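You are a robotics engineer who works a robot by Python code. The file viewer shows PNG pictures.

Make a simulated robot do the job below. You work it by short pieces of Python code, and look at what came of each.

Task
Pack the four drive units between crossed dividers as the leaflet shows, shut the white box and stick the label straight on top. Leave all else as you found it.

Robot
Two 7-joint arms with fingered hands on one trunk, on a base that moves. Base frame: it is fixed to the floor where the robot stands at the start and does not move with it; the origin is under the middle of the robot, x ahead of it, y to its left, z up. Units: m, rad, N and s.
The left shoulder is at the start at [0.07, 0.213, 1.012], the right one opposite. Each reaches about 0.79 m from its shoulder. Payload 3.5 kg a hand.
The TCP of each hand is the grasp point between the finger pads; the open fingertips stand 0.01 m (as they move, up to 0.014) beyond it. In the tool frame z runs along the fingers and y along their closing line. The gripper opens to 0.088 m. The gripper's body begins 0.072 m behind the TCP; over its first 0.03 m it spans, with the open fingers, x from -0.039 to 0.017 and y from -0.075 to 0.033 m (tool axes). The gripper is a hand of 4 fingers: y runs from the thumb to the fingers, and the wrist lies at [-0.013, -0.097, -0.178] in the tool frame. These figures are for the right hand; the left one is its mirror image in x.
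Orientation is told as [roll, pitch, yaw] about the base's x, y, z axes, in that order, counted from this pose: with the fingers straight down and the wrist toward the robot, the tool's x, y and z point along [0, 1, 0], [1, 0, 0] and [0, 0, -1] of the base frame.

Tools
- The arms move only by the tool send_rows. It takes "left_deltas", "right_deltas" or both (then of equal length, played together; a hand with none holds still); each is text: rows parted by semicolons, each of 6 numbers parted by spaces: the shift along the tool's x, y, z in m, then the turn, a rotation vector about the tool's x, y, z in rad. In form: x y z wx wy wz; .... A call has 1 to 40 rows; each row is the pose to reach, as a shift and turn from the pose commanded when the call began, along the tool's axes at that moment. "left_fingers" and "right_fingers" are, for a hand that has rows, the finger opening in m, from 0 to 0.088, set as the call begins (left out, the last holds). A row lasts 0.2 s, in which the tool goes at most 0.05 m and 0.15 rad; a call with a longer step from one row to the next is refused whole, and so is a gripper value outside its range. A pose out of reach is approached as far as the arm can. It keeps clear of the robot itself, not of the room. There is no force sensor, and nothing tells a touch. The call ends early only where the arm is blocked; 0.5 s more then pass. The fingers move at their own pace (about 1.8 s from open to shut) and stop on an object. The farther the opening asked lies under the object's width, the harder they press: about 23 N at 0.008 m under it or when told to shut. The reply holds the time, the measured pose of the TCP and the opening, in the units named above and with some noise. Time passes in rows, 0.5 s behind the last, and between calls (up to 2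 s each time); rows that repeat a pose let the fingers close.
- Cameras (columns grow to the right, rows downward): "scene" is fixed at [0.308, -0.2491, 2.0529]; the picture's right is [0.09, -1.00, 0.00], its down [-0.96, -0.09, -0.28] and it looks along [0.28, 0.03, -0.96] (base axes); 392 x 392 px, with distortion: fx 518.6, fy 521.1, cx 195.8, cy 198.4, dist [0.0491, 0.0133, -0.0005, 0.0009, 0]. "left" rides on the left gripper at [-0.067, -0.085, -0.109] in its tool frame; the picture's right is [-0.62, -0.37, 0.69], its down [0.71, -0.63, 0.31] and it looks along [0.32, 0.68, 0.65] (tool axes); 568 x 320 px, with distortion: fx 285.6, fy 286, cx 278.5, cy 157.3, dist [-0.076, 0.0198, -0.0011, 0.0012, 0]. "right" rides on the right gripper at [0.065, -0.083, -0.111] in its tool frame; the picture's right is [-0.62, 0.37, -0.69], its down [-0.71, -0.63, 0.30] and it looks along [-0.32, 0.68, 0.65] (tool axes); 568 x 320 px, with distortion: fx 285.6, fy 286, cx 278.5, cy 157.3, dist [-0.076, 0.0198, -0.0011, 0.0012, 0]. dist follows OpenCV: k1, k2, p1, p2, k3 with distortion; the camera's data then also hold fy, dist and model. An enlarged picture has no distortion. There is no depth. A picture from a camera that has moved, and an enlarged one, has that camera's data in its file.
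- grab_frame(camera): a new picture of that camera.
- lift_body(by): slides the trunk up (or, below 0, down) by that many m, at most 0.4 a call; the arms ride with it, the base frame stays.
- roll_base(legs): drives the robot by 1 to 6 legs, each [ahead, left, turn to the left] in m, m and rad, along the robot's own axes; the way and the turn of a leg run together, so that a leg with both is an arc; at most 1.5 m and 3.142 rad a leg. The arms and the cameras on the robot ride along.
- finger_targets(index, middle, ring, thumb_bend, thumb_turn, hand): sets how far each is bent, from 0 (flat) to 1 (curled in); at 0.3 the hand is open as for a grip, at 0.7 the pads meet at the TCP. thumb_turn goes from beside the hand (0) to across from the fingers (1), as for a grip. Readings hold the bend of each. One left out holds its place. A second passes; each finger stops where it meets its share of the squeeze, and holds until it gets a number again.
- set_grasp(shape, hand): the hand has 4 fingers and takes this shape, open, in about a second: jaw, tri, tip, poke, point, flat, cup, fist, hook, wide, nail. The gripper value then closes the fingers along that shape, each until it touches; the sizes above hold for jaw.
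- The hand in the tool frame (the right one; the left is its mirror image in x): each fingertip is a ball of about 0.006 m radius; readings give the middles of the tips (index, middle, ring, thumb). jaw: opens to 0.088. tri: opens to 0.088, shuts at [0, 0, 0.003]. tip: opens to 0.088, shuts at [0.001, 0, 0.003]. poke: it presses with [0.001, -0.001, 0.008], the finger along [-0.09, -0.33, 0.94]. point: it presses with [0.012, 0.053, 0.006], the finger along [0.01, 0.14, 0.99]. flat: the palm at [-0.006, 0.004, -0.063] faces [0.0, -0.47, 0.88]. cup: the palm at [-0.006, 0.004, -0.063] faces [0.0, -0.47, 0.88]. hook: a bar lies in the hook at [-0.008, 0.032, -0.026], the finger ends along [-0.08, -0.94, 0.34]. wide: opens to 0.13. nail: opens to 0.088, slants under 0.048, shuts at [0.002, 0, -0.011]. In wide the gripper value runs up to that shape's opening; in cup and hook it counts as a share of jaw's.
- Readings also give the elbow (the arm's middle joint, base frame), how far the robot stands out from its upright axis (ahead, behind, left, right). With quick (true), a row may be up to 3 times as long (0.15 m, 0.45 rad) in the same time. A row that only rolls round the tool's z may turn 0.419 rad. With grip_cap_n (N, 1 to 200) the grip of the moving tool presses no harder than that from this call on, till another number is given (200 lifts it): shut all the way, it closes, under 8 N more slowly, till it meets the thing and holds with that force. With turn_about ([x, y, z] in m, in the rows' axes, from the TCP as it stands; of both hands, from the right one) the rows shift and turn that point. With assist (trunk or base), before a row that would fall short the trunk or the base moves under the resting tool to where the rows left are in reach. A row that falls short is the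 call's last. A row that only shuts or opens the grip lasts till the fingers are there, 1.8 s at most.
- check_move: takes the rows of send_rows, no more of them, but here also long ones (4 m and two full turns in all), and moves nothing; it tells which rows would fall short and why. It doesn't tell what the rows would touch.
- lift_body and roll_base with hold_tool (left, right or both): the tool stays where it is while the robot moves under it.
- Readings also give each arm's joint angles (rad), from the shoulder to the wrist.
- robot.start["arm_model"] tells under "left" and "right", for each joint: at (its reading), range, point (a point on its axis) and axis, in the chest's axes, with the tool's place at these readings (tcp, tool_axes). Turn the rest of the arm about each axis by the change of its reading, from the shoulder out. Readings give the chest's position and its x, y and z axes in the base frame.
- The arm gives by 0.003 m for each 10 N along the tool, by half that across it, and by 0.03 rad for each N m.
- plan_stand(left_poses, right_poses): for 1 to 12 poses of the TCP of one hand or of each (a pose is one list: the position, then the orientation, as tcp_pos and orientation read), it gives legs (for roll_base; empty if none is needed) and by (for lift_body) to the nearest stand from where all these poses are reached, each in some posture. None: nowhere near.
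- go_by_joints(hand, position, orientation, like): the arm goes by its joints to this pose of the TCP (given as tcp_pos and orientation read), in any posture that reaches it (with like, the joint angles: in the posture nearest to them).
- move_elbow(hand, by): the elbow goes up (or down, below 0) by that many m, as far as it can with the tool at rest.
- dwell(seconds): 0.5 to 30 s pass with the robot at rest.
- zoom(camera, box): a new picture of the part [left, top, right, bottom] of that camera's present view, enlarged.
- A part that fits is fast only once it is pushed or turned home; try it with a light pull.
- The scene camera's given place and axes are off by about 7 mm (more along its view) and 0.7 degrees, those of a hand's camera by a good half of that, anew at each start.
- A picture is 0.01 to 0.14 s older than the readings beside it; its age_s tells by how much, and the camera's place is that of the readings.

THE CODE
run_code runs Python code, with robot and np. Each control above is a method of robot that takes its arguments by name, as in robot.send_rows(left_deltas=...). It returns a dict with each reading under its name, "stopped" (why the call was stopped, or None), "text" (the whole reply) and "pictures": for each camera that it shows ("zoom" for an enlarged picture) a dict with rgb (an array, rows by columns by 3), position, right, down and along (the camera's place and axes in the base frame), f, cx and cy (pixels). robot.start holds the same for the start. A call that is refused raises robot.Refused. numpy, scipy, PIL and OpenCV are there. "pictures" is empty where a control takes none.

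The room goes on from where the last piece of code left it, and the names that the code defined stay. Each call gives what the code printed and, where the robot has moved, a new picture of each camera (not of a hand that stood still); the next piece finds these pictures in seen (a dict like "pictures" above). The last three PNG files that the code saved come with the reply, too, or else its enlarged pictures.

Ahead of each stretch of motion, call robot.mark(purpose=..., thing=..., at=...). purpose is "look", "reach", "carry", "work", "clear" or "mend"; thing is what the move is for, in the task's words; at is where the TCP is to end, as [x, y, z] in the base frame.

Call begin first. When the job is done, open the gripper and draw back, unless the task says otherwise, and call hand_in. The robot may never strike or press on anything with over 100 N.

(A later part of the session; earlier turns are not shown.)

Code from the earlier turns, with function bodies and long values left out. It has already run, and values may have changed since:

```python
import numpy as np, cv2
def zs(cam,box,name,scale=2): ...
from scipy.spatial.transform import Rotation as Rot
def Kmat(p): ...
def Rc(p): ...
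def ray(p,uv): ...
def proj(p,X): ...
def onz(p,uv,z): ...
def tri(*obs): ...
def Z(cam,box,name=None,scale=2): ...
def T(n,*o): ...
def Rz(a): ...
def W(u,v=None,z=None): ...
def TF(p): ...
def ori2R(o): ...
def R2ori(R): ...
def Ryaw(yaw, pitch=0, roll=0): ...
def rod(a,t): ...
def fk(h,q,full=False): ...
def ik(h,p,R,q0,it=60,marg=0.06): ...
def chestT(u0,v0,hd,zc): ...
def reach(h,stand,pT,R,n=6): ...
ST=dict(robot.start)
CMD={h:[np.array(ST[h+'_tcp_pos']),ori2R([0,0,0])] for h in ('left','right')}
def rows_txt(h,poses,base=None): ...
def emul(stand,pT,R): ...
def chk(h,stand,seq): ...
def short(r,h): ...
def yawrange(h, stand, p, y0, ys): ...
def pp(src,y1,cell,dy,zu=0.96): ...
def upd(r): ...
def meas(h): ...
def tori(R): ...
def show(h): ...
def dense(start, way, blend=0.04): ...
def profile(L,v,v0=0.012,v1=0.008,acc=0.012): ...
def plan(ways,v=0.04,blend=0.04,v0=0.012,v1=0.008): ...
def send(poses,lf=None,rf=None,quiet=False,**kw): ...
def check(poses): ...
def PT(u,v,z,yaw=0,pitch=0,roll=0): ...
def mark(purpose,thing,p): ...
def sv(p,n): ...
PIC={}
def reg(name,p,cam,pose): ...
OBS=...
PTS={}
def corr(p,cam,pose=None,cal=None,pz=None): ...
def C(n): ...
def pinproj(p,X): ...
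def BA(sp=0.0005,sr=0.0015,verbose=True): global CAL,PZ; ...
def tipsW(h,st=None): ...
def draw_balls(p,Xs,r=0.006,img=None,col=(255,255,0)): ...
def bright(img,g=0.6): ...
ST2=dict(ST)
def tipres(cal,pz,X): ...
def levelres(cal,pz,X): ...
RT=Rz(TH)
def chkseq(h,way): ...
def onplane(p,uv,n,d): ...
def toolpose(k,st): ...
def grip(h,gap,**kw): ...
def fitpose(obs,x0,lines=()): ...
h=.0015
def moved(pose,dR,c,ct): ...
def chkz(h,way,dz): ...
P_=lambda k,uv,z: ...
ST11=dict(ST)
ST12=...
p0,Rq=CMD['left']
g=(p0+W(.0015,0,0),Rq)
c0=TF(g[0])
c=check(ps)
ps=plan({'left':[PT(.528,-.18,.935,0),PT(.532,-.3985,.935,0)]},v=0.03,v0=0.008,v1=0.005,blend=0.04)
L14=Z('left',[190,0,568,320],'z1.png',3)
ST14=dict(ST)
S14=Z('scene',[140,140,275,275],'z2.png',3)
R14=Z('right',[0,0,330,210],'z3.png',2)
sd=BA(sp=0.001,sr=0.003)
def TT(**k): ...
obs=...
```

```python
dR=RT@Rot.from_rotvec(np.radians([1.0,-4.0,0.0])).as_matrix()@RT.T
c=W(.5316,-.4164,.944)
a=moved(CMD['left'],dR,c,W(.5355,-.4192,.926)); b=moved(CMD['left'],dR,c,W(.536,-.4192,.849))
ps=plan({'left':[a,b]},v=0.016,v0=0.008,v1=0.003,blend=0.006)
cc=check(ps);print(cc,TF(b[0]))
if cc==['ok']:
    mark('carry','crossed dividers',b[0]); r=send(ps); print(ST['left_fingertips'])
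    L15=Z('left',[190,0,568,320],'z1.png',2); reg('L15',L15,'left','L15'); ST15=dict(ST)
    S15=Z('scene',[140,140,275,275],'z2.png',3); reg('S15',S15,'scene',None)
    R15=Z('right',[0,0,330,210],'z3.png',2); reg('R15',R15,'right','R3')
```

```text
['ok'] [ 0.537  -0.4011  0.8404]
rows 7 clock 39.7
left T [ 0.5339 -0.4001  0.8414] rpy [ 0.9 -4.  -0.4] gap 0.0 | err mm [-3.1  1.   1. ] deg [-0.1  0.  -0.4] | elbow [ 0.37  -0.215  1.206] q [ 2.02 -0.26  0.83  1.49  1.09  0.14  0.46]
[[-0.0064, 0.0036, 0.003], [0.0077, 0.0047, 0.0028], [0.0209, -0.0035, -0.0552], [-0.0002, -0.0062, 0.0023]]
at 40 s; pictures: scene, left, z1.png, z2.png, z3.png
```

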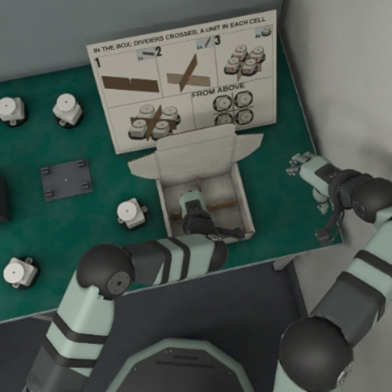

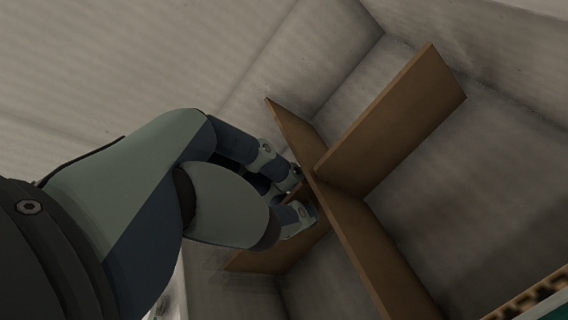

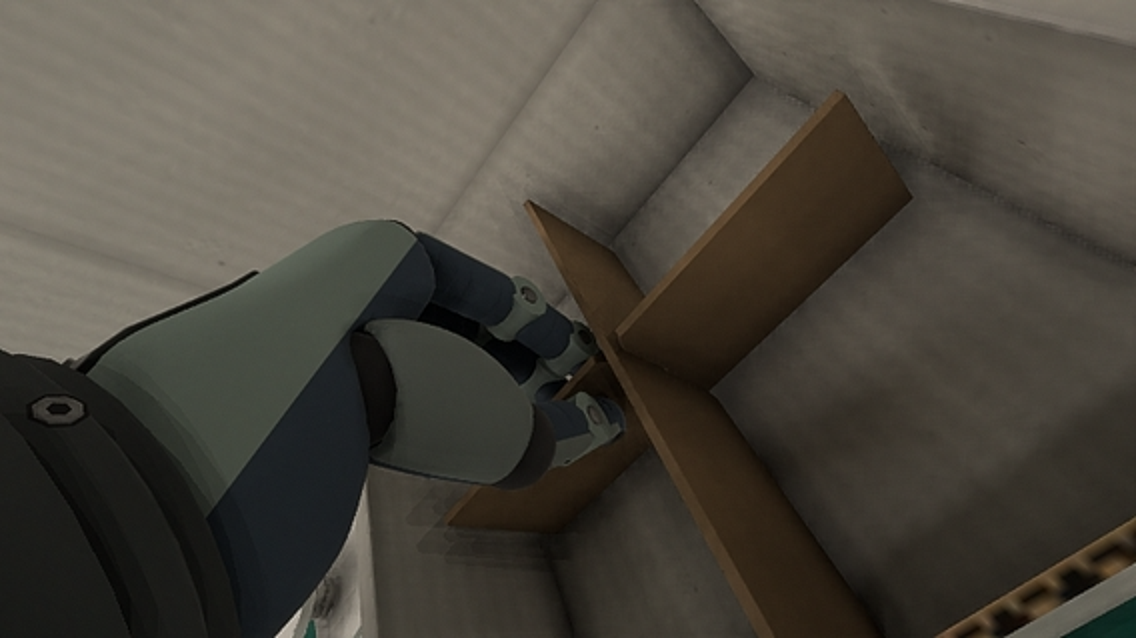

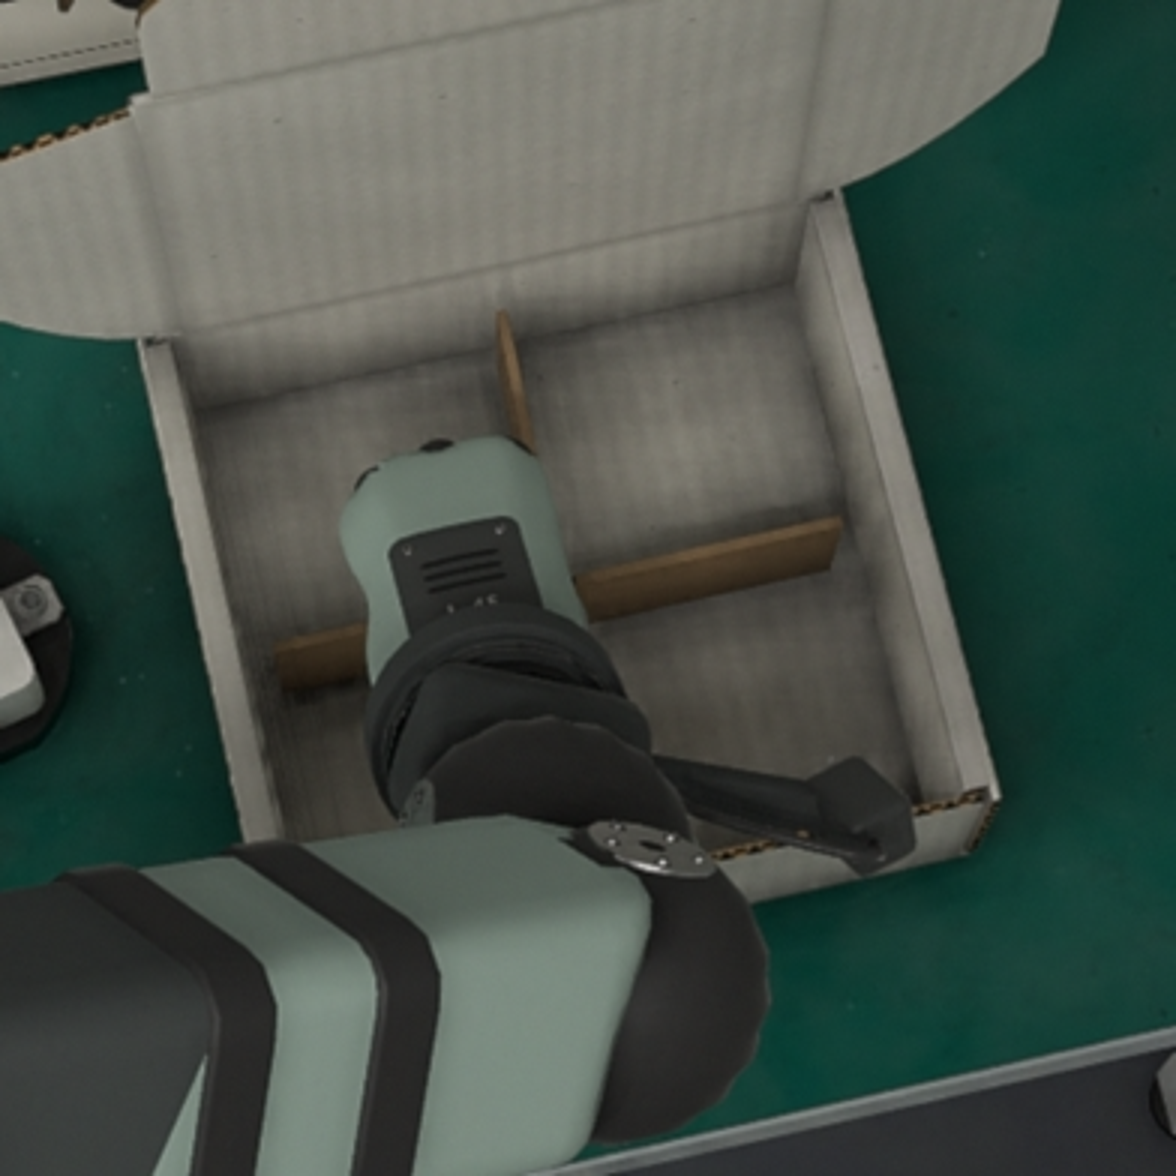

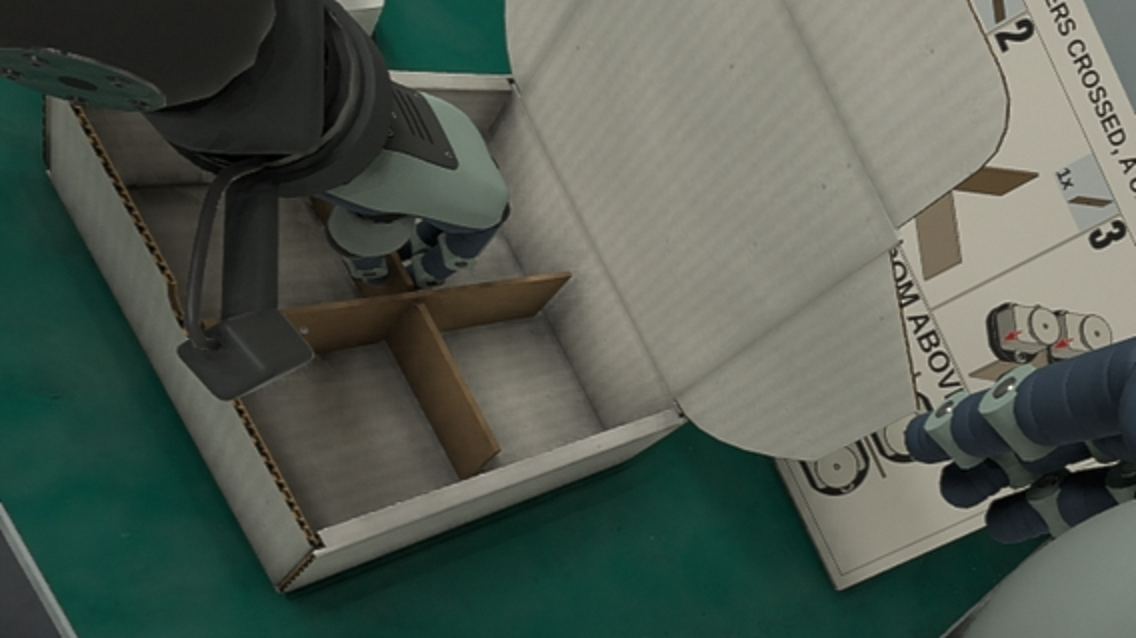

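```python
print('d1TR',*TT(S15=(840,520),R15=(499,451),L15=(839,93)))
print('d1BR',*TT(S15=(832,567),L15=(913,197)))
print('d1TL',*TT(S15=(275,645),L15=(446,523)))
print('d1BL',*TT(S15=(286,689),L15=(558,533)))
print('d2FT',*TT(S15=(502,311),R15=(570,274),L15=(527,202)))
print('d2FB',*TT(R15=(540,315),L15=(614,252)))
print('BRi',*TT(S15=(796,283),L15=(755,76)))
```

```text
d1TR [ 0.5355 -0.4977  0.8497] [0.0003, 0.0006, 0.0004]
d1BR [ 0.5366 -0.4992  0.7966] [0.0004, 0.0004]
d1TL [ 0.5345 -0.3388  0.8508] [0.0012, 0.0012]
d1BL [ 0.5346 -0.3395  0.8017] [0.0008, 0.0008]
d2FT [ 0.6152 -0.4207  0.8503] [0.0005, 0.0004, 0.0004]
d2FB [ 0.6237 -0.4194  0.7936] [0.0003, 0.0003]
BRi [ 0.6215 -0.5094  0.799 ] [0.0007, 0.0007]
at 40 s; pictures: none, as the robot has not moved
```

```python
def circ(P):
    P=np.array(P)[:,:2];A=np.c_[2*P,np.ones(len(P))];s=np.linalg.lstsq(A,(P**2).sum(1),rcond=None)[0];r=np.sqrt(s[2]+s[0]**2+s[1]**2);return s[:2],r,(np.linalg.norm(P-s[:2],axis=1)-r).round(4)
print('disc A',circ([P_('S_A',uv,.8596) for uv in[(229,370),(345,256),(460,365),(262,290),(425,285),(345,476)]]))
print('base A top',circ([P_('S_A',uv,.806) for uv in[(596,385),(560,295),(500,252),(229,420),(590,460),(300,555)]]))
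print('base A bot',circ([P_('L_u',uv,.7975) for uv in[(470,483),(520,510),(580,520),(650,505),(713,465),(752,346)]]))
for n in('scrAL','scrAR','shaftA'):print(n,TF(PTS[n]))
print('body A top corner',*TT(S_A=(545,445),L_u=(672,256),R1_a=(290,480)))
for uv in [(415,603),(551,544)]: print('flat',P_('S_A',uv,.7975))
# disc thickness and body top from the close view of B
sB=TF(PTS['shaftB']);print(sB)
for uv in [(217,190),(250,232),(290,222),(370,135),(420,50)]:
    q=P_('L3d',uv,sB[2]);print(uv,np.linalg.norm(q[:2]-sB[:2]))
for z in (.856,.855,.854,.853):
    print(z,[np.linalg.norm(P_('L3d',uv,z)[:2]-sB[:2]).round(4) for uv in [(275,248),(330,220),(400,135),(440,60)]])
zs_=TF(PTS['scrAL'])[2]
U={}
U['A']=dict(s=TF(PTS['shaftA']),d=TF(PTS['scrAL']-PTS['scrAR']))
sD=P_('S1_D',(162,385),.8596);U['D']=dict(s=sD,d=P_('S1_D',(181,521),zs_)-P_('S1_D',(331,242),zs_))
U['B']=dict(s=sB,d=sB-P_('S_BC',(812,738),zs_)); sC=TF(PTS['shaftC']);U['C']=dict(s=sC,d=P_('S_BC',(163,736),zs_)-sC)
for k,u in U.items(): u['phi']=np.degrees(np.arctan2(u['d'][1],u['d'][0])); print(k,u['s'],u['phi'],np.linalg.norm(u['d'][:2]))
```

```text
disc A (array([ 0.5648, -0.2385]), np.float64(0.02280598740137624), array([ 0.    , -0.0002,  0.0002,  0.0002, -0.0001, -0.0002]))
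base A top (array([ 0.5678, -0.2466]), np.float64(0.0381853487759457), array([-0.0002,  0.0003, -0.0003,  0.0001,  0.0001, -0.0001]))
base A bot (array([ 0.5678, -0.246 ]), np.float64(0.038864870399779976), array([ 0.0002, -0.0002, -0.0001, -0.0002,  0.0004, -0.0002]))
scrAL [ 0.5601 -0.2162  0.8155]
scrAR [ 0.5726 -0.2758  0.8165]
shaftA [ 0.5648 -0.2383  0.8596]
body A top corner [ 0.5457 -0.273   0.837 ] [0.0002, 0.0005, 0.0003]
flat [ 0.5297 -0.2383  0.7975]
flat [ 0.5356 -0.2682  0.7975]
[ 0.8756 -0.1426  0.8596]
(217, 190) 0.022267645729895365
(250, 232) 0.02348160959751389
(290, 222) 0.02476198825299835
(370, 135) 0.02388032324881972
(420, 50) 0.02465197359868775
0.856 [np.float64(0.0239), np.float64(0.0245), np.float64(0.0238), np.float64(0.0242)]
0.855 [np.float64(0.0231), np.float64(0.0228), np.float64(0.0218), np.float64(0.0225)]
0.854 [np.float64(0.0225), np.float64(0.0212), np.float64(0.0198), np.float64(0.0209)]
0.853 [np.float64(0.0221), np.float64(0.0197), np.float64(0.0178), np.float64(0.0194)]
A [ 0.5648 -0.2383  0.8596] 101.83681324776518 0.060847685900569215
D [0.481  0.0392 0.8596] 143.06505063487197 0.06047410907266111
B [ 0.8756 -0.1426  0.8596] -41.18917620841902 0.037615591813403376
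C [0.8979 0.0036 0.8595] 173.056354923638 0.021403573664148783
at 40 s; pictures: none, as the robot has not moved
```

```python
def toolpt(k,st,uv,x):
    p,cam,_=PIC[k]; p=corr(p,cam); o,v=ray(p,uv); tp=np.array(st[cam+'_tcp_pos']);R=ori2R(st[cam+'_orientation'])
    o=R.T@(o-tp);v=R.T@v; return o+v*(x-o[0])/v[0]
print('gap .029 DIP',toolpt('L12',ST12,(784,417),-.0135),'PIP',toolpt('L12',ST12,(701,360),-.0125),'thumbIP',toolpt('L12',ST12,(879,682),-.009),ST12['left_fingertips'])
print('gap .033 DIP',toolpt('L2_f',ST2,(764,141),-.0115),'PIP',toolpt('L2_f',ST2,(597,20),-.0115),'thumbIP',toolpt('L2_f',ST2,(990,712),-.008))
print('gap .087 DIP',toolpt('R2_f',ST2,(930,104),.012),'PIP',toolpt('R2_f',ST2,(1024,70),.012),'thumbIP',toolpt('R2_f',ST2,(658,716),.009))
print('gap 0 DIP',toolpt('L14',ST14,(874,507),-.013),'PIP',toolpt('L14',ST14,(791,440),-.0125),'thumbIP',toolpt('L14',ST14,(890,619),-.009))
# hand outline from above (scene view S11), on planes of given height over the TCP
tp,tR=np.array(ST11['left_tcp_pos']),ori2R(ST11['left_orientation'])
for nm,uv,dz in [('idxMCP',(468,290),.066),('midMCP',(487,180),.068),('ringMCP',(468,92),.066),('back ring side',(400,35),.08),('ring PIP',(540,155),.035),('idxPIP',(575,374),.033),('midPIP',(660,281),.033),('idx side',(400,330),.075)]:
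    print(nm,tR.T@(onz(C('S11'),uv,tp[2]+dz)-tp))
```

```text
gap .029 DIP [-0.0135  0.027  -0.0053] PIP [-0.0125  0.037  -0.0219] thumbIP [-0.009  -0.0324 -0.0143] [[-0.0069, 0.0211, 0.0022], [0.007, 0.0216, 0.0024], [0.0212, -0.0062, -0.0458], [-0.0006, -0.0218, 0.0038]]
gap .033 DIP [-0.0115  0.0275 -0.0085] PIP [-0.0115  0.0362 -0.0253] thumbIP [-0.008  -0.0328 -0.0161]
gap .087 DIP [ 0.012   0.0425 -0.011 ] PIP [ 0.012   0.0392 -0.0279] thumbIP [ 0.009  -0.0445 -0.0175]
gap 0 DIP [-0.013   0.0086 -0.0066] PIP [-0.0125  0.022  -0.0219] thumbIP [-0.009  -0.0179 -0.0151]
idxMCP [-0.0114  0.0253 -0.0643]
midMCP [ 0.009   0.0292 -0.0663]
ringMCP [ 0.0275  0.0249 -0.0648]
back ring side [ 0.0333  0.0172 -0.0795]
ring PIP [ 0.0275  0.0281 -0.0335]
idxPIP [-0.0161  0.0343 -0.0305]
midPIP [ 0.0014  0.0501 -0.0297]
idx side [-0.022   0.0162 -0.0738]
at 40 s; pictures: none, as the robot has not moved
```

```python
def chain(pts,n=4):
    pts=np.array(pts,float);o=[]
    for a,b in zip(pts[:-1],pts[1:]): o+=[a+(b-a)*t for t in np.linspace(0,1,n,endpoint=False)]
    return o+[pts[-1]]
HM=np.array(chain([(-.007,.0315,.003,.006),(-.007,.034,-.009,.0075),(-.008,.038,-.027,.0085),(-.011,.025,-.064,.009)])+chain([(.007,.0315,.003,.006),(.007,.039,-.008,.0075),(.008,.048,-.028,.0085),(.009,.029,-.066,.009)])
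  +chain([(.0275,.028,-.0335,.0085),(.0275,.025,-.065,.010),(.027,.01,-.085,.012),(.027,-.03,-.09,.012)])+chain([(0,-.0315,.003,.0065),(0,-.039,-.016,.0095),(0,-.045,-.045,.012)])
  +[np.array(a) for a in[(.013,-.055,-.125,.04),(.013,-.097,-.178,.04),(-.067,-.085,-.109,.022)]])
def boxdist(P,lo,hi): return np.linalg.norm(np.maximum(np.maximum(np.array(lo)-P,P-np.array(hi)),0),axis=1)
OB=dict(front=((.446,-.518,.8),(.449,-.321,.872)),left=((.446,-.329,.8),(.622,-.321,.872)),right=((.446,-.518,.8),(.622,-.5093,.872)),lid=((.620,-.568,.8),(.623,-.271,1.09)))
def Rlean(yaw,lean): return Ryaw(yaw)@Rot.from_rotvec([0,np.radians(lean),0]).as_matrix()
def clear(pT,R):
    P=np.array(pT)+TF(HM[:,:3]@R.T); d={k:(boxdist(P,*b)-HM[:,3]).min() for k,b in OB.items()}; k=min(d,key=d.get); return d[k],k
CELL=dict(FL=(.4945,-.369),FR=(.4945,-.4535),BL=(.5745,-.369),BR=(.5745,-.4535))
print('wrist u for lean 8',TF(Rlean(-90,8)@np.array([0,0,-.1])))
for c,(u,v) in CELL.items():
    for lean in (0,8):
        print(c,lean,' '.join('%d:%+.0f'%(y,clear((u,v,.863),Rlean(y,lean))[0]*1e3) for y in range(-150,61,15)))
```

```text
wrist u for lean 8 [-0.0139  0.      0.099 ]
FL 0 -150:-5 -135:+5 -120:-1 -105:-4 -90:-5 -75:-4 -60:-1 -45:+5 -30:+4 -15:+1 0:-0 15:+1 30:+4 45:-1 60:-5
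FL 8 -150:+3 -135:+3 -120:-1 -105:-4 -90:-5 -75:-4 -60:+0 -45:+6 -30:+3 -15:+0 0:-0 15:+1 30:+5 45:+1 60:-4
FR 0 -150:-5 -135:+8 -120:+9 -105:+7 -90:+7 -75:+10 -60:+15 -45:+10 -30:+4 -15:+1 0:-0 15:+1 30:+4 45:+10 60:+14
FR 8 -150:+3 -135:+7 -120:+10 -105:+8 -90:+8 -75:+10 -60:+13 -45:+8 -30:+3 -15:+0 0:-0 15:+1 30:+5 45:+11 60:+13
BL 0 -150:-34 -135:-40 -120:-33 -105:-32 -90:-8 -75:-4 -60:-1 -45:-3 -30:-8 -15:-8 0:-8 15:-7 30:-1 45:-1 60:-5
BL 8 -150:-40 -135:-30 -120:-33 -105:-8 -90:-5 -75:-4 -60:+0 -45:+0 -30:-7 -15:-8 0:-8 15:-8 30:-3 45:+1 60:-5
BR 0 -150:-34 -135:-40 -120:-33 -105:-32 -90:-8 -75:+2 -60:-1 -45:-3 -30:-8 -15:-8 0:-8 15:-7 30:-1 45:+4 60:+8
BR 8 -150:-40 -135:-30 -120:-33 -105:-8 -90:+8 -75:+8 -60:+3 -45:+0 -30:-7 -15:-8 0:-8 15:-8 30:-3 45:+2 60:-5
at 40 s; pictures: none, as the robot has not moved
```

```python
def hold(hh,n): return [tuple(CMD[hh])]*n
def PL(u,v,z,yaw,lean=0): return (W(u,v,z),Rlean(yaw,lean))
p0,Rq=CMD['left']; c0=TF(p0)
sA=U['A']['s']
g=PL(sA[0],sA[1],.858,-63,6)
mark('clear','crossed dividers',W(c0[0],c0[1],.90))
up=plan({'left':[(p0+[0,0,.06],Rq)]},v=0.03,v0=0.008,v1=0.02)['left']
r=send({'left':hold('left',3)+up},lf=0.058,quiet=True)
ps=plan({'left':[PL(.537,-.37,.92,-15,2),PL(sA[0]-.005,sA[1]-.005,.915,-63,6),g]},v=0.035,v0=0.02,v1=0.005,blend=0.03)
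cc=check(ps);print(cc)
if cc==['ok']:
    mark('reach','drive unit',g[0]); r=send(ps); print(ST['left_fingertips'])
    L16=Z('left',[190,0,568,320],'z1.png',2); reg('L16',L16,'left','L16'); ST16=dict(ST)
    S16=Z('scene',[100,140,275,275],'z2.png',3); reg('S16',S16,'scene',None)
```

```text
['ok']
rows 14 clock 47.0
left T [ 0.5644 -0.2367  0.8582] rpy [  5.7   0.1 -63.2] gap 0.0567 | err mm [-0.4  1.7  0.2] deg [-0.   0.3 -0.2] | elbow [0.408 0.04  1.227] q [ 2.19  0.62  0.59  1.92  0.3   0.05 -1.19]
[[-0.0074, 0.0341, 0.0034], [0.0076, 0.0344, 0.0049], [0.0195, -0.0058, -0.0458], [0.0015, -0.0348, 0.0025]]
at 47 s; pictures: scene, left, z1.png, z2.png
```

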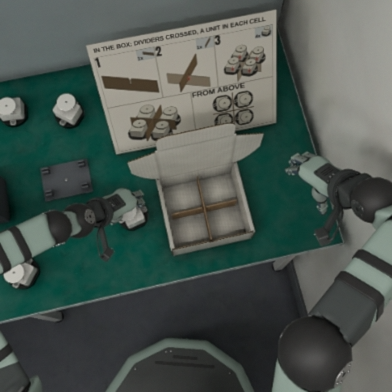

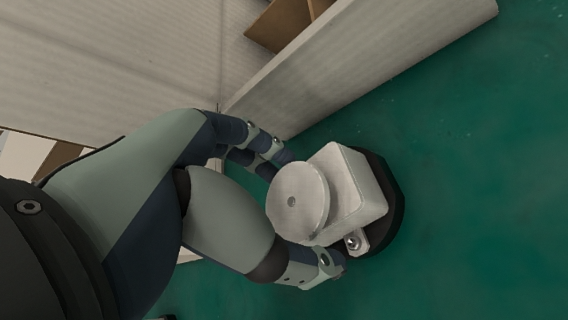

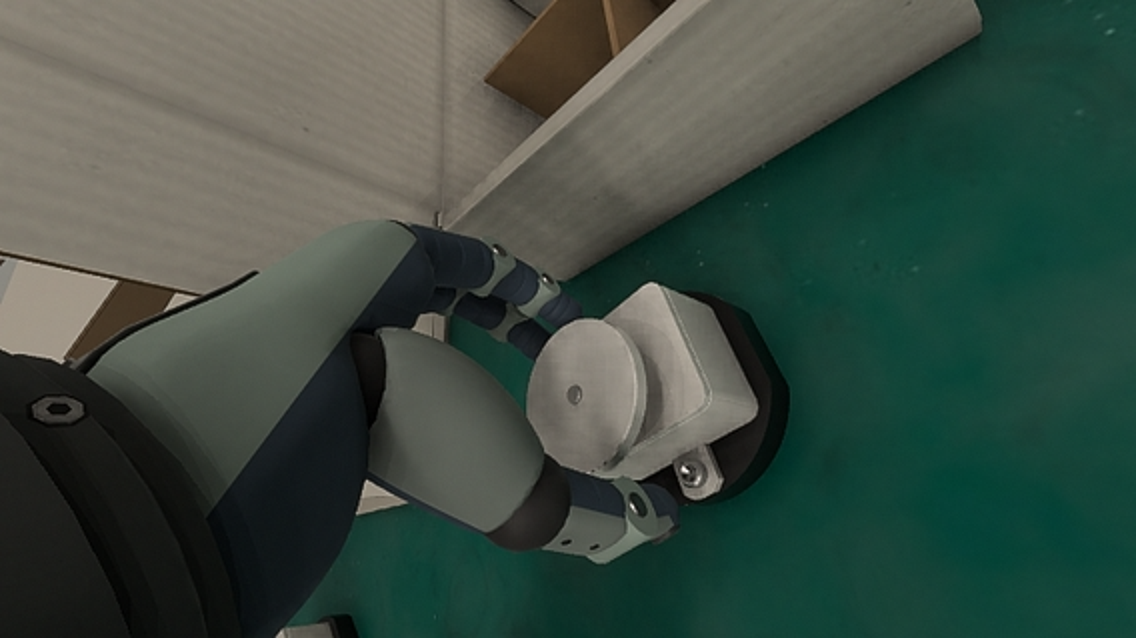

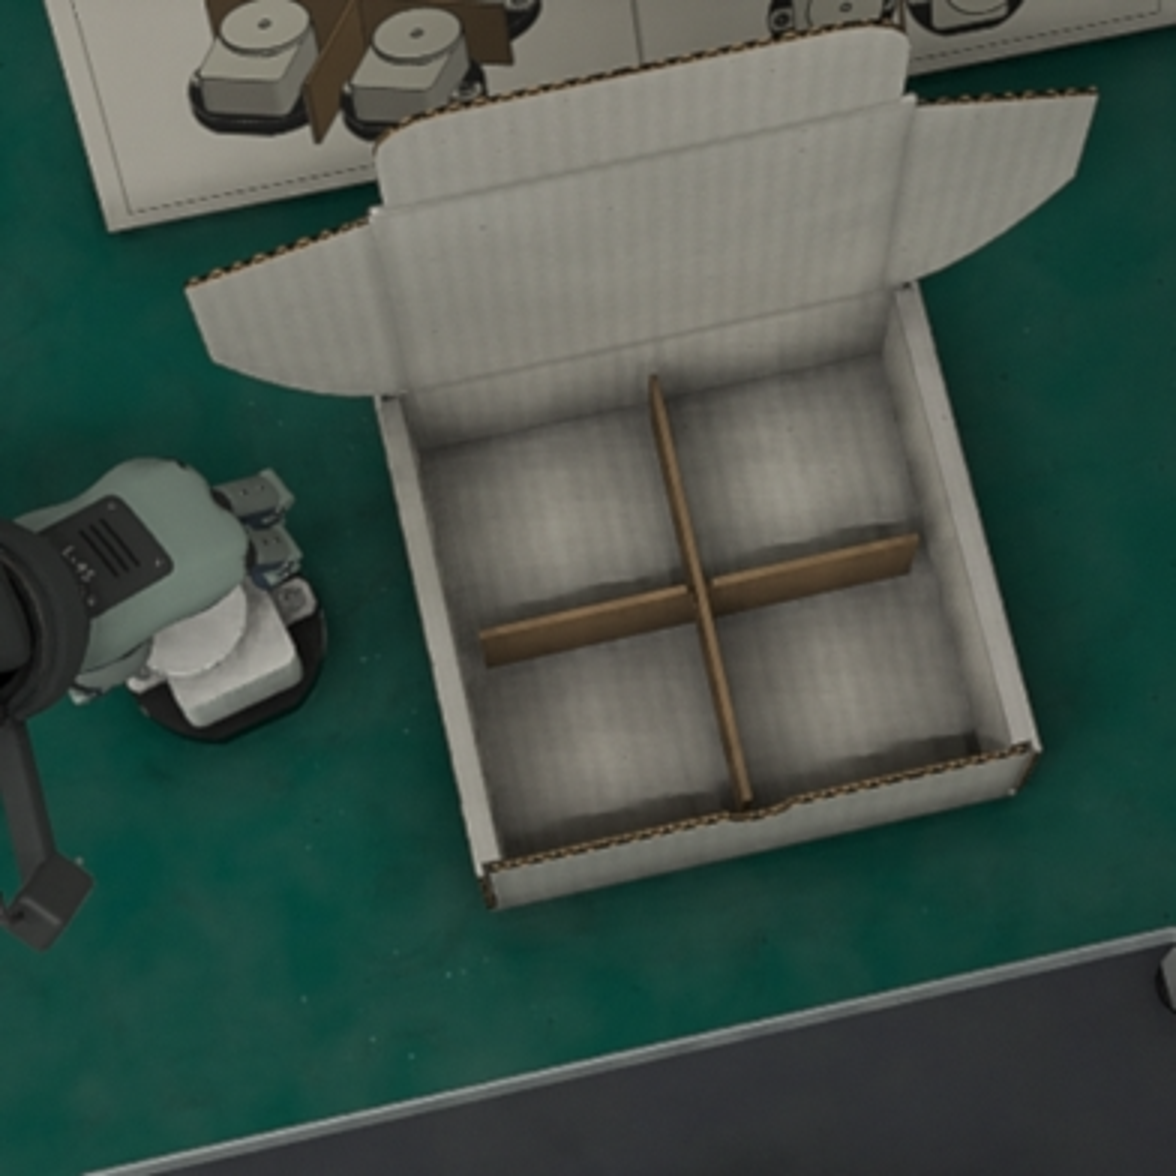

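```python
for n,uv in dict(L=(479,635),R=(919,537),far=(654,376),near=(744,801)).items(): print(n,P_('S16',uv,.8505))
def intool(k,st,uv,z):
    p,cam,_=PIC[k]; X=onz(corr(p,cam),uv,z); R=ori2R(st[cam+'_orientation']); return TF(X),R.T@(X-np.array(st[cam+'_tcp_pos']))
print(intool('L16',ST16,(574,394),.8596)); print(pinproj(C('L16'),PTS['scrAL']))
```

```text
L [ 0.5348 -0.3385  0.8505]
R [ 0.5346 -0.4984  0.8505]
far [ 0.6148 -0.4203  0.8505]
near [ 0.4557 -0.4157  0.8505]
(array([ 0.5652, -0.238 ,  0.8596]), array([ 0.0002,  0.0016, -0.0014]))
[691.598 474.089]
at 47 s; pictures: none, as the robot has not moved
```

```python
p0,Rq=CMD['left']
g=(p0+Rq@np.array([0,.0013,0]),Rq)
r=send({'left':[g]*4},lf=0.03,grip_cap_n=16); print(ST['left_fingertips'])
mark('carry','drive unit',W(.5745,-.4535,.861))
ps=plan({'left':[(g[0]+[0,0,.02],Rq)]},v=0.01,v0=0.004,v1=0.008)
r=send(ps); print(ST['left_fingertips'])
L17=Z('left',[190,0,568,320],'z1.png',2); reg('L17',L17,'left','L17'); ST17=dict(ST)
```

```text
rows 4 clock 48.3
left T [ 0.5635 -0.2387  0.8567] rpy [  5.6   0.3 -63.2] gap 0.0321 | err mm [-1.9  0.8 -1.3] deg [ 0.1  0.5 -0.2] | elbow [0.406 0.041 1.227] q [ 2.18  0.61  0.59  1.92  0.3   0.05 -1.18]
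[[-0.0065, 0.0202, 0.002], [0.0077, 0.0181, 0.0019], [0.0216, -0.0064, -0.0506], [0.0008, -0.0209, 0.0022]]
rows 3 clock 49.4
left T [ 0.5651 -0.2393  0.8792] rpy [  5.6   0.2 -63.3] gap 0.0312 | err mm [-0.3  0.2  1.2] deg [-0.   0.4 -0.3] | elbow [0.397 0.048 1.241] q [ 2.24  0.61  0.6   1.92  0.33  0.01 -1.16]
[[-0.0068, 0.0211, 0.0037], [0.0068, 0.0204, 0.0023], [0.0211, -0.0059, -0.052], [0.0008, -0.0226, 0.0023]]
at 49 s; pictures: scene, left, z1.png
```

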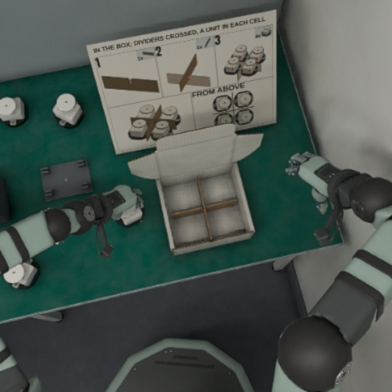

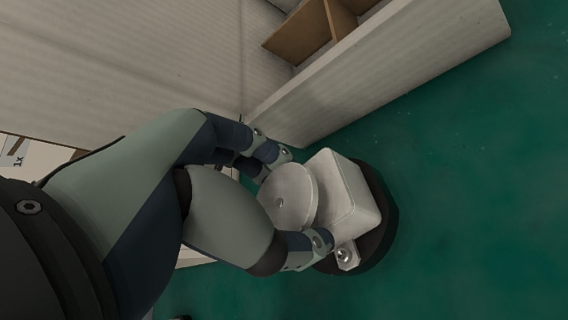

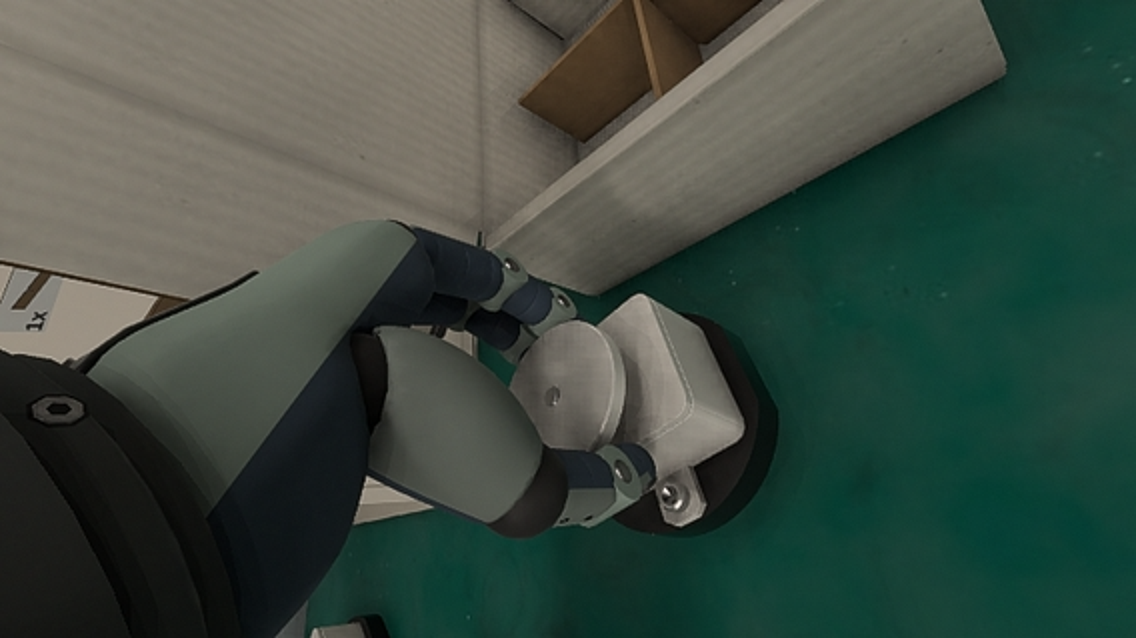

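```python
S17=Z('scene',[95,170,165,240],'z2.png',2); reg('S17',S17,'scene',None)
L17z=Z('left',[240,135,410,290],'z1.png',3); reg('L17z',L17z,'left','L17')
f16=[((574,394),.8596),((689,472),.8155),((655,283),.837),((712,402),.837),((757,418),.807),((790,390),.7972),((752,316),.7972),((692,500),.811),((722,484),.811)]
oA=np.array([.5678,-.2463,.7972]); RA=Rz(np.radians(101.8))
UM=np.array([RA.T@(P_('L16',uv,z)-oA) for uv,z in f16]); print(UM)
f17=[(552,396),(671,493),(641,294),(693,417),(743,436),(778,413),(745,337),(678,527),(706,508)]
xu=fitpose([('L17',m,uv) for m,uv in zip(UM,f17)],np.r_[oA+[0,0,.02],0,0,np.radians(101.8)])
def udesc(x):
    R=Rot.from_rotvec(x[3:]).as_matrix(); print('base',x[:3],'up',R[:,2],'tilt',np.degrees(np.arccos(R[2,2])).round(1),'phi',np.degrees(np.arctan2(R[1,0],R[0,0])).round(1),'shaft',x[:3]+R@[.008,0,.0624])
udesc(xu)
```

```text
[[ 0.0086  0.0009  0.0624]
 [ 0.0301  0.0008  0.0183]
 [-0.0215  0.0269  0.0398]
 [ 0.0223  0.029   0.0398]
 [ 0.0221  0.0256  0.0098]
 [ 0.0158  0.0355  0.    ]
 [-0.0135  0.0356  0.    ]
 [ 0.0371 -0.0047  0.0138]
 [ 0.0365  0.0077  0.0138]]
res [-0.6  3.1  0.4  0.8  1.5  0.6 -0.  -5.   1.1  2.6  2.1 -1.  -1.4 -0.  -3.9 -1.9 -0.5 -0.3]
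pos [ 0.57   -0.2412  0.8265] rot deg [  4.37  -5.76 103.91]
base [ 0.57   -0.2412  0.8265] up [-0.0014 -0.1093  0.994 ] tilt 6.3 phi 104.1 shaft [ 0.568  -0.2403  0.8893]
at 49 s; pictures: z2.png, z1.png
```

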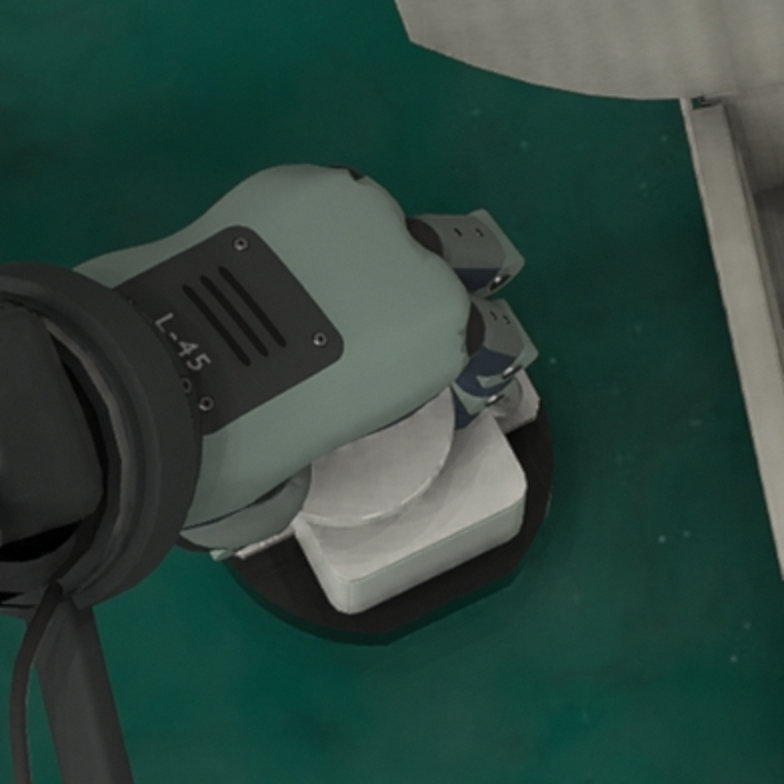

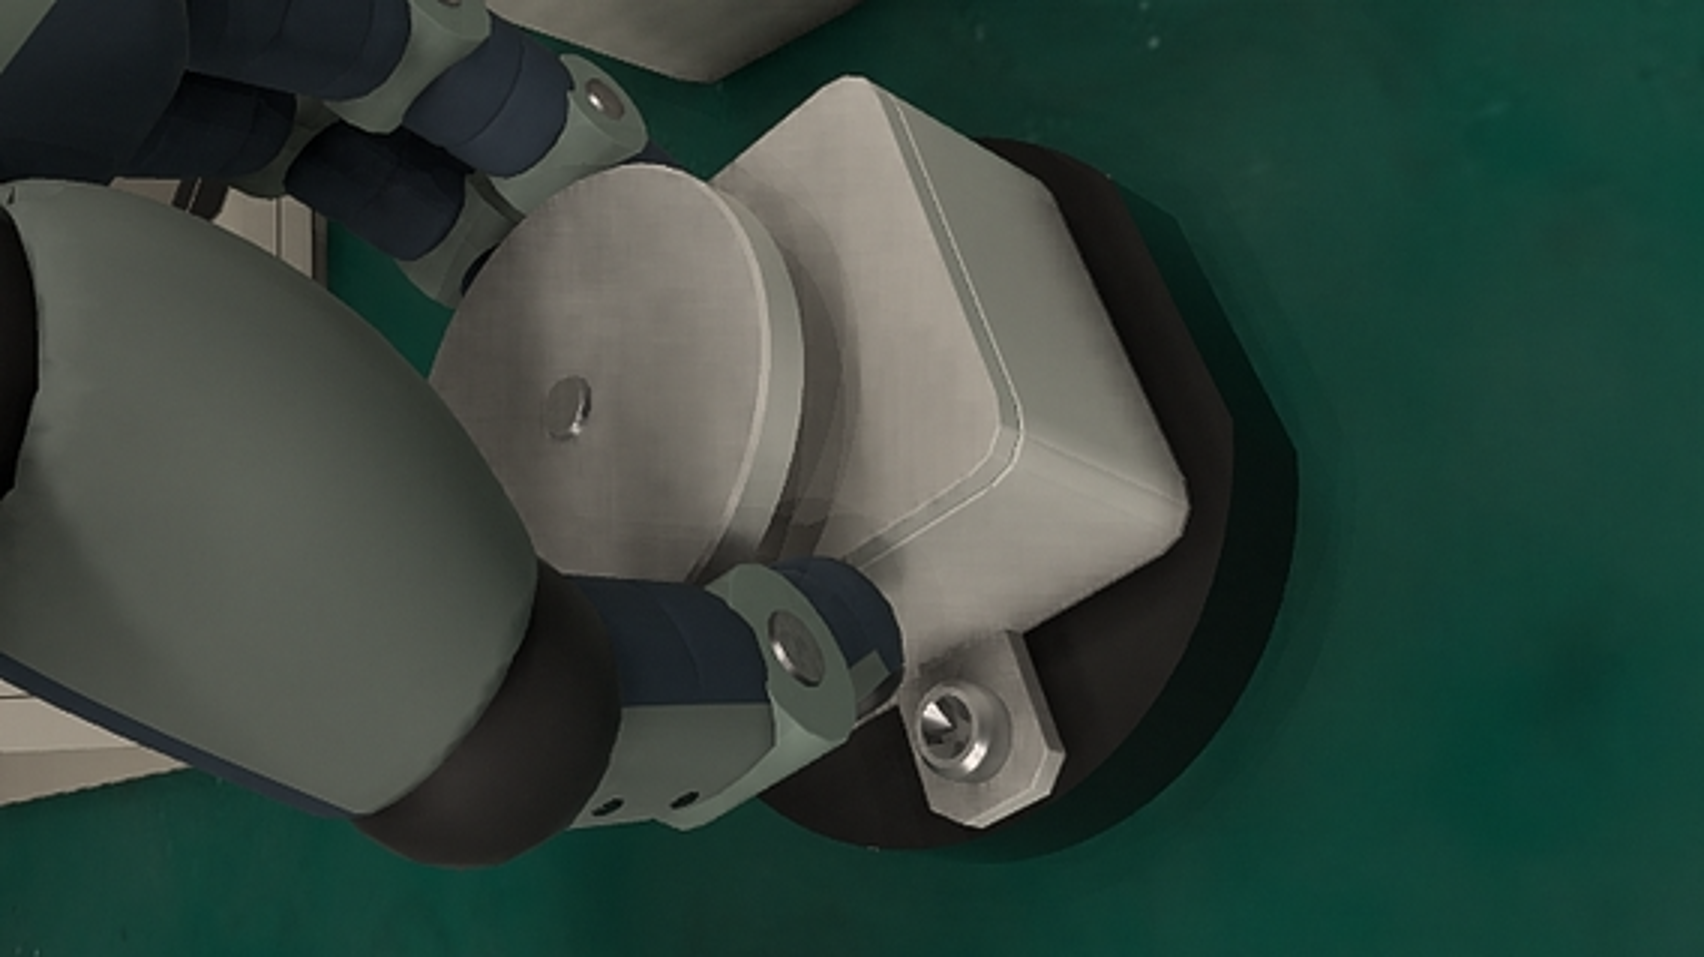

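```python
p0,Rq=CMD['left']
r=send({'left':[(p0+[0,0,dz],Rq) for dz in(0,0,.003,.008)]},lf=0.022,grip_cap_n=14); print(ST['left_fingertips'])
L18=Z('left',[190,0,568,320],'z1.png',2); reg('L18',L18,'left','L18'); ST18=dict(ST)
L18z=Z('left',[240,135,410,290],'z2.png',2); reg('L18z',L18z,'left','L18')
```

```text
rows 4 clock 50.6
left T [ 0.5638 -0.2406  0.8847] rpy [  5.6   0.2 -63.3] gap 0.0277 | err mm [-1.6 -1.1 -1.3] deg [-0.   0.4 -0.3] | elbow [0.398 0.044 1.242] q [ 2.26  0.62  0.6   1.93  0.34  0.   -1.15]
[[-0.0081, 0.0192, 0.0027], [0.0071, 0.0167, 0.0029], [0.0209, -0.004, -0.0539], [0.0012, -0.0203, 0.002]]
at 51 s; pictures: scene, left, z1.png, z2.png
```

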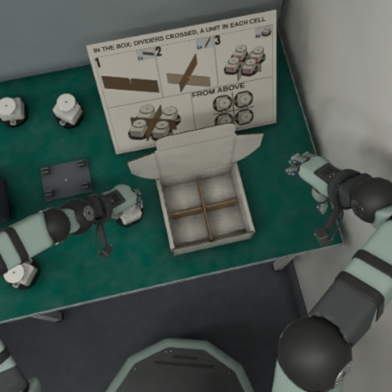

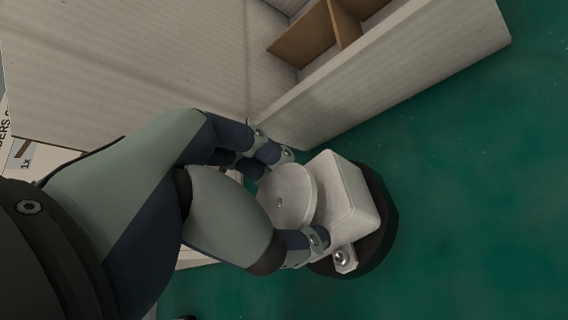

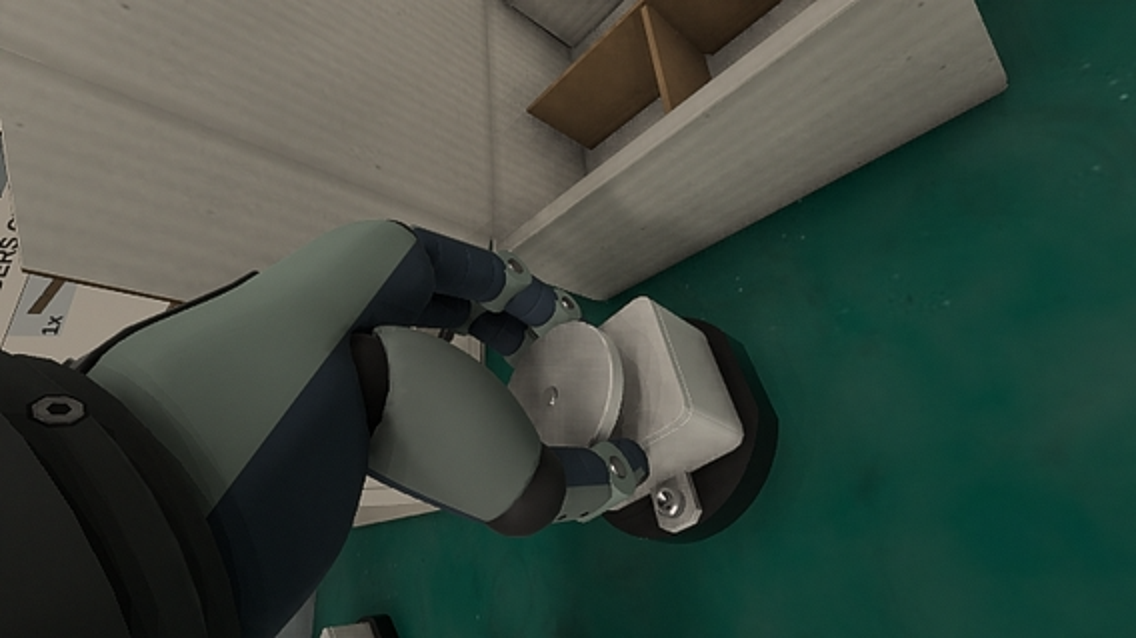

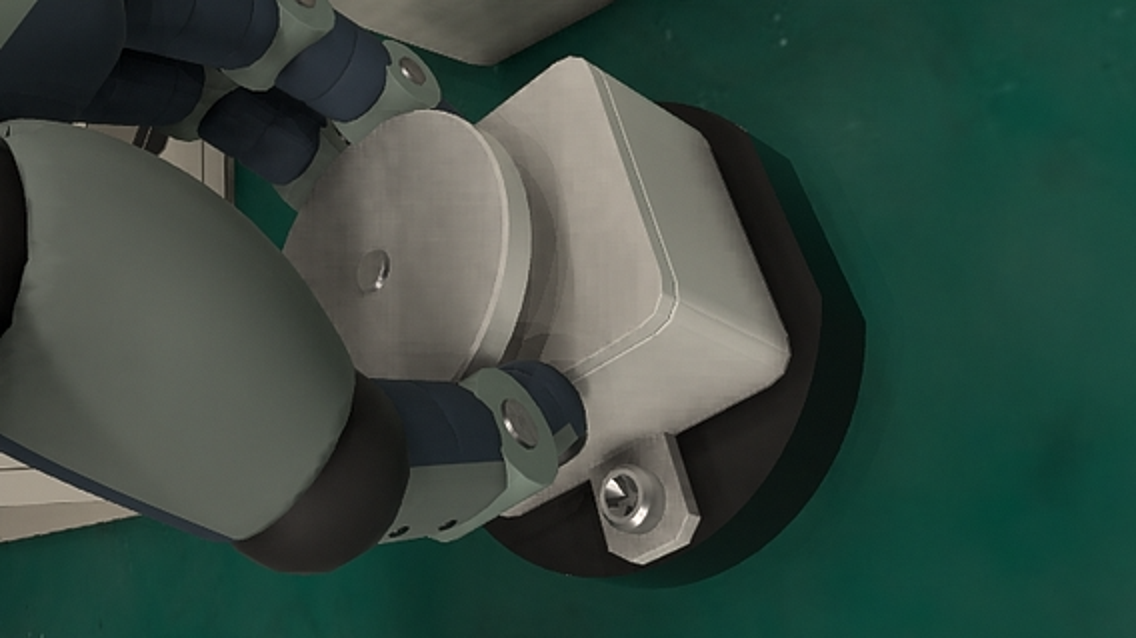

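```python
f18=[(551,396),(668,499),(642,297),(691,420),(742,441),(778,420),(746,343),(674,533),(702,514)]
xu=fitpose([('L18',m,uv) for m,uv in zip(UM,f18)],xu); udesc(xu)
def inhand(x,st):
    R=RT@Rot.from_rotvec(x[3:]).as_matrix(); tp=np.array(st['left_tcp_pos']);tR=ori2R(st['left_orientation']); return tR.T@(W(x[:3])-tp),tR.T@R
def toolfor(G,u,v,z,phi=90):
    R=RT@Rz(np.radians(phi)); tR=R@G[1].T; return (W(u,v,z)-tR@G[0],tR)
G=inhand(xu,ST18); print(G)
CB=dict(BR=(.5765,-.4625),BL=(.5765,-.3765),FR=(.4935,-.4605),FL=(.4935,-.3745))
tg=toolfor(G,*CB['BR'],.8005); print(TF(tg[0]),tori(tg[1]),clear(TF(tg[0]),tg[1]))
p0,Rq=CMD['left']
w1=(p0+[0,0,.058],Rq); w2=toolfor(G,.570,-.34,.890,95); w3=toolfor(G,CB['BR'][0]-.001,CB['BR'][1],.885); w4=toolfor(G,CB['BR'][0]-.001,CB['BR'][1],.860)
print([ (TF(w[0]).round(3),clear(TF(w[0]),w[1])) for w in(w1,w2,w3,w4)])
ps=plan({'left':[w1,w2,w3,w4]},v=0.028,v0=0.008,v1=0.005,blend=0.02)
print(check(ps))
```

```text
res [-1.6  3.6  0.2 -0.   1.7  0.7  0.3 -4.2  0.8  4.   1.7 -0.8 -1.3  0.3 -3.8 -2.2  0.2 -0.3]
pos [ 0.5691 -0.2376  0.8333] rot deg [  5.18  -7.48 103.43]
base [ 0.5691 -0.2376  0.8333] up [-0.0083 -0.1373  0.9905] tilt 7.9 phi 103.8 shaft [ 0.5666 -0.2385  0.8962]
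(array([ 0.001 , -0.0001,  0.0517]), array([[ 0.2325, -0.9722,  0.0282],
       [-0.9668, -0.2279,  0.116 ],
       [-0.1064, -0.0543, -0.9928]]))
[ 0.5727 -0.4574  0.8519] [  1.628   -6.6637 -76.7382] (np.float64(0.0058706153831149435), 'right')
[(array([ 0.565, -0.239,  0.944]), (np.float64(0.018483383612930355), 'lid')), (array([ 0.566, -0.335,  0.941]), (np.float64(0.013021876935443717), 'lid')), (array([ 0.572, -0.457,  0.936]), (np.float64(0.0084605085146588), 'lid')), (array([ 0.572, -0.457,  0.911]), (np.float64(0.0084605085146588), 'lid'))]
['ok']
at 51 s; pictures: scene
```

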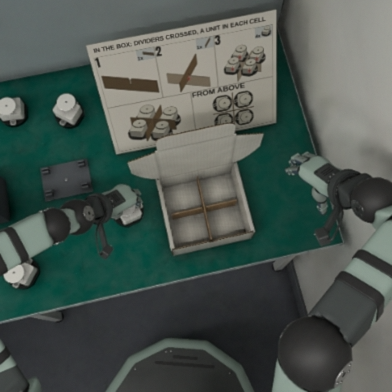

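```python
CB['BR']=(.577,-.4645)
w3=toolfor(G,CB['BR'][0]-.001,CB['BR'][1]+.001,.885); w4=toolfor(G,CB['BR'][0]-.001,CB['BR'][1]+.001,.878)
ps=plan({'left':[w1,w2,w3,w4]},v=0.026,v0=0.008,v1=0.004,blend=0.02)
mark('carry','drive unit',toolfor(G,*CB['BR'],.8005)[0])
r=send(ps); print(ST['left_fingertips'])
L19=Z('left',[190,0,568,320],'z1.png',2); reg('L19',L19,'left','L19'); ST19=dict(ST)
S19=Z('scene',[140,140,275,275],'z2.png',2); reg('S19',S19,'scene',None)
R19=Z('right',[0,0,330,210],'z3.png',2); reg('R19',R19,'right','R3')
```

```text
rows 13 clock 54.1
left T [ 0.5719 -0.4586  0.9313] rpy [  1.7  -6.6 -76.7] gap 0.0276 | err mm [-0.3 -0.2  1.9] deg [ 0. -0.  0.] | elbow [ 0.414 -0.11   1.219] q [ 2.04  0.12  0.84  1.33  0.23 -0.3  -1.05]
[[-0.0081, 0.0192, 0.0027], [0.0071, 0.0167, 0.0029], [0.0209, -0.004, -0.0549], [-0.0014, -0.0194, 0.0027]]
at 54 s; pictures: scene, left, z1.png, z2.png, z3.png
```

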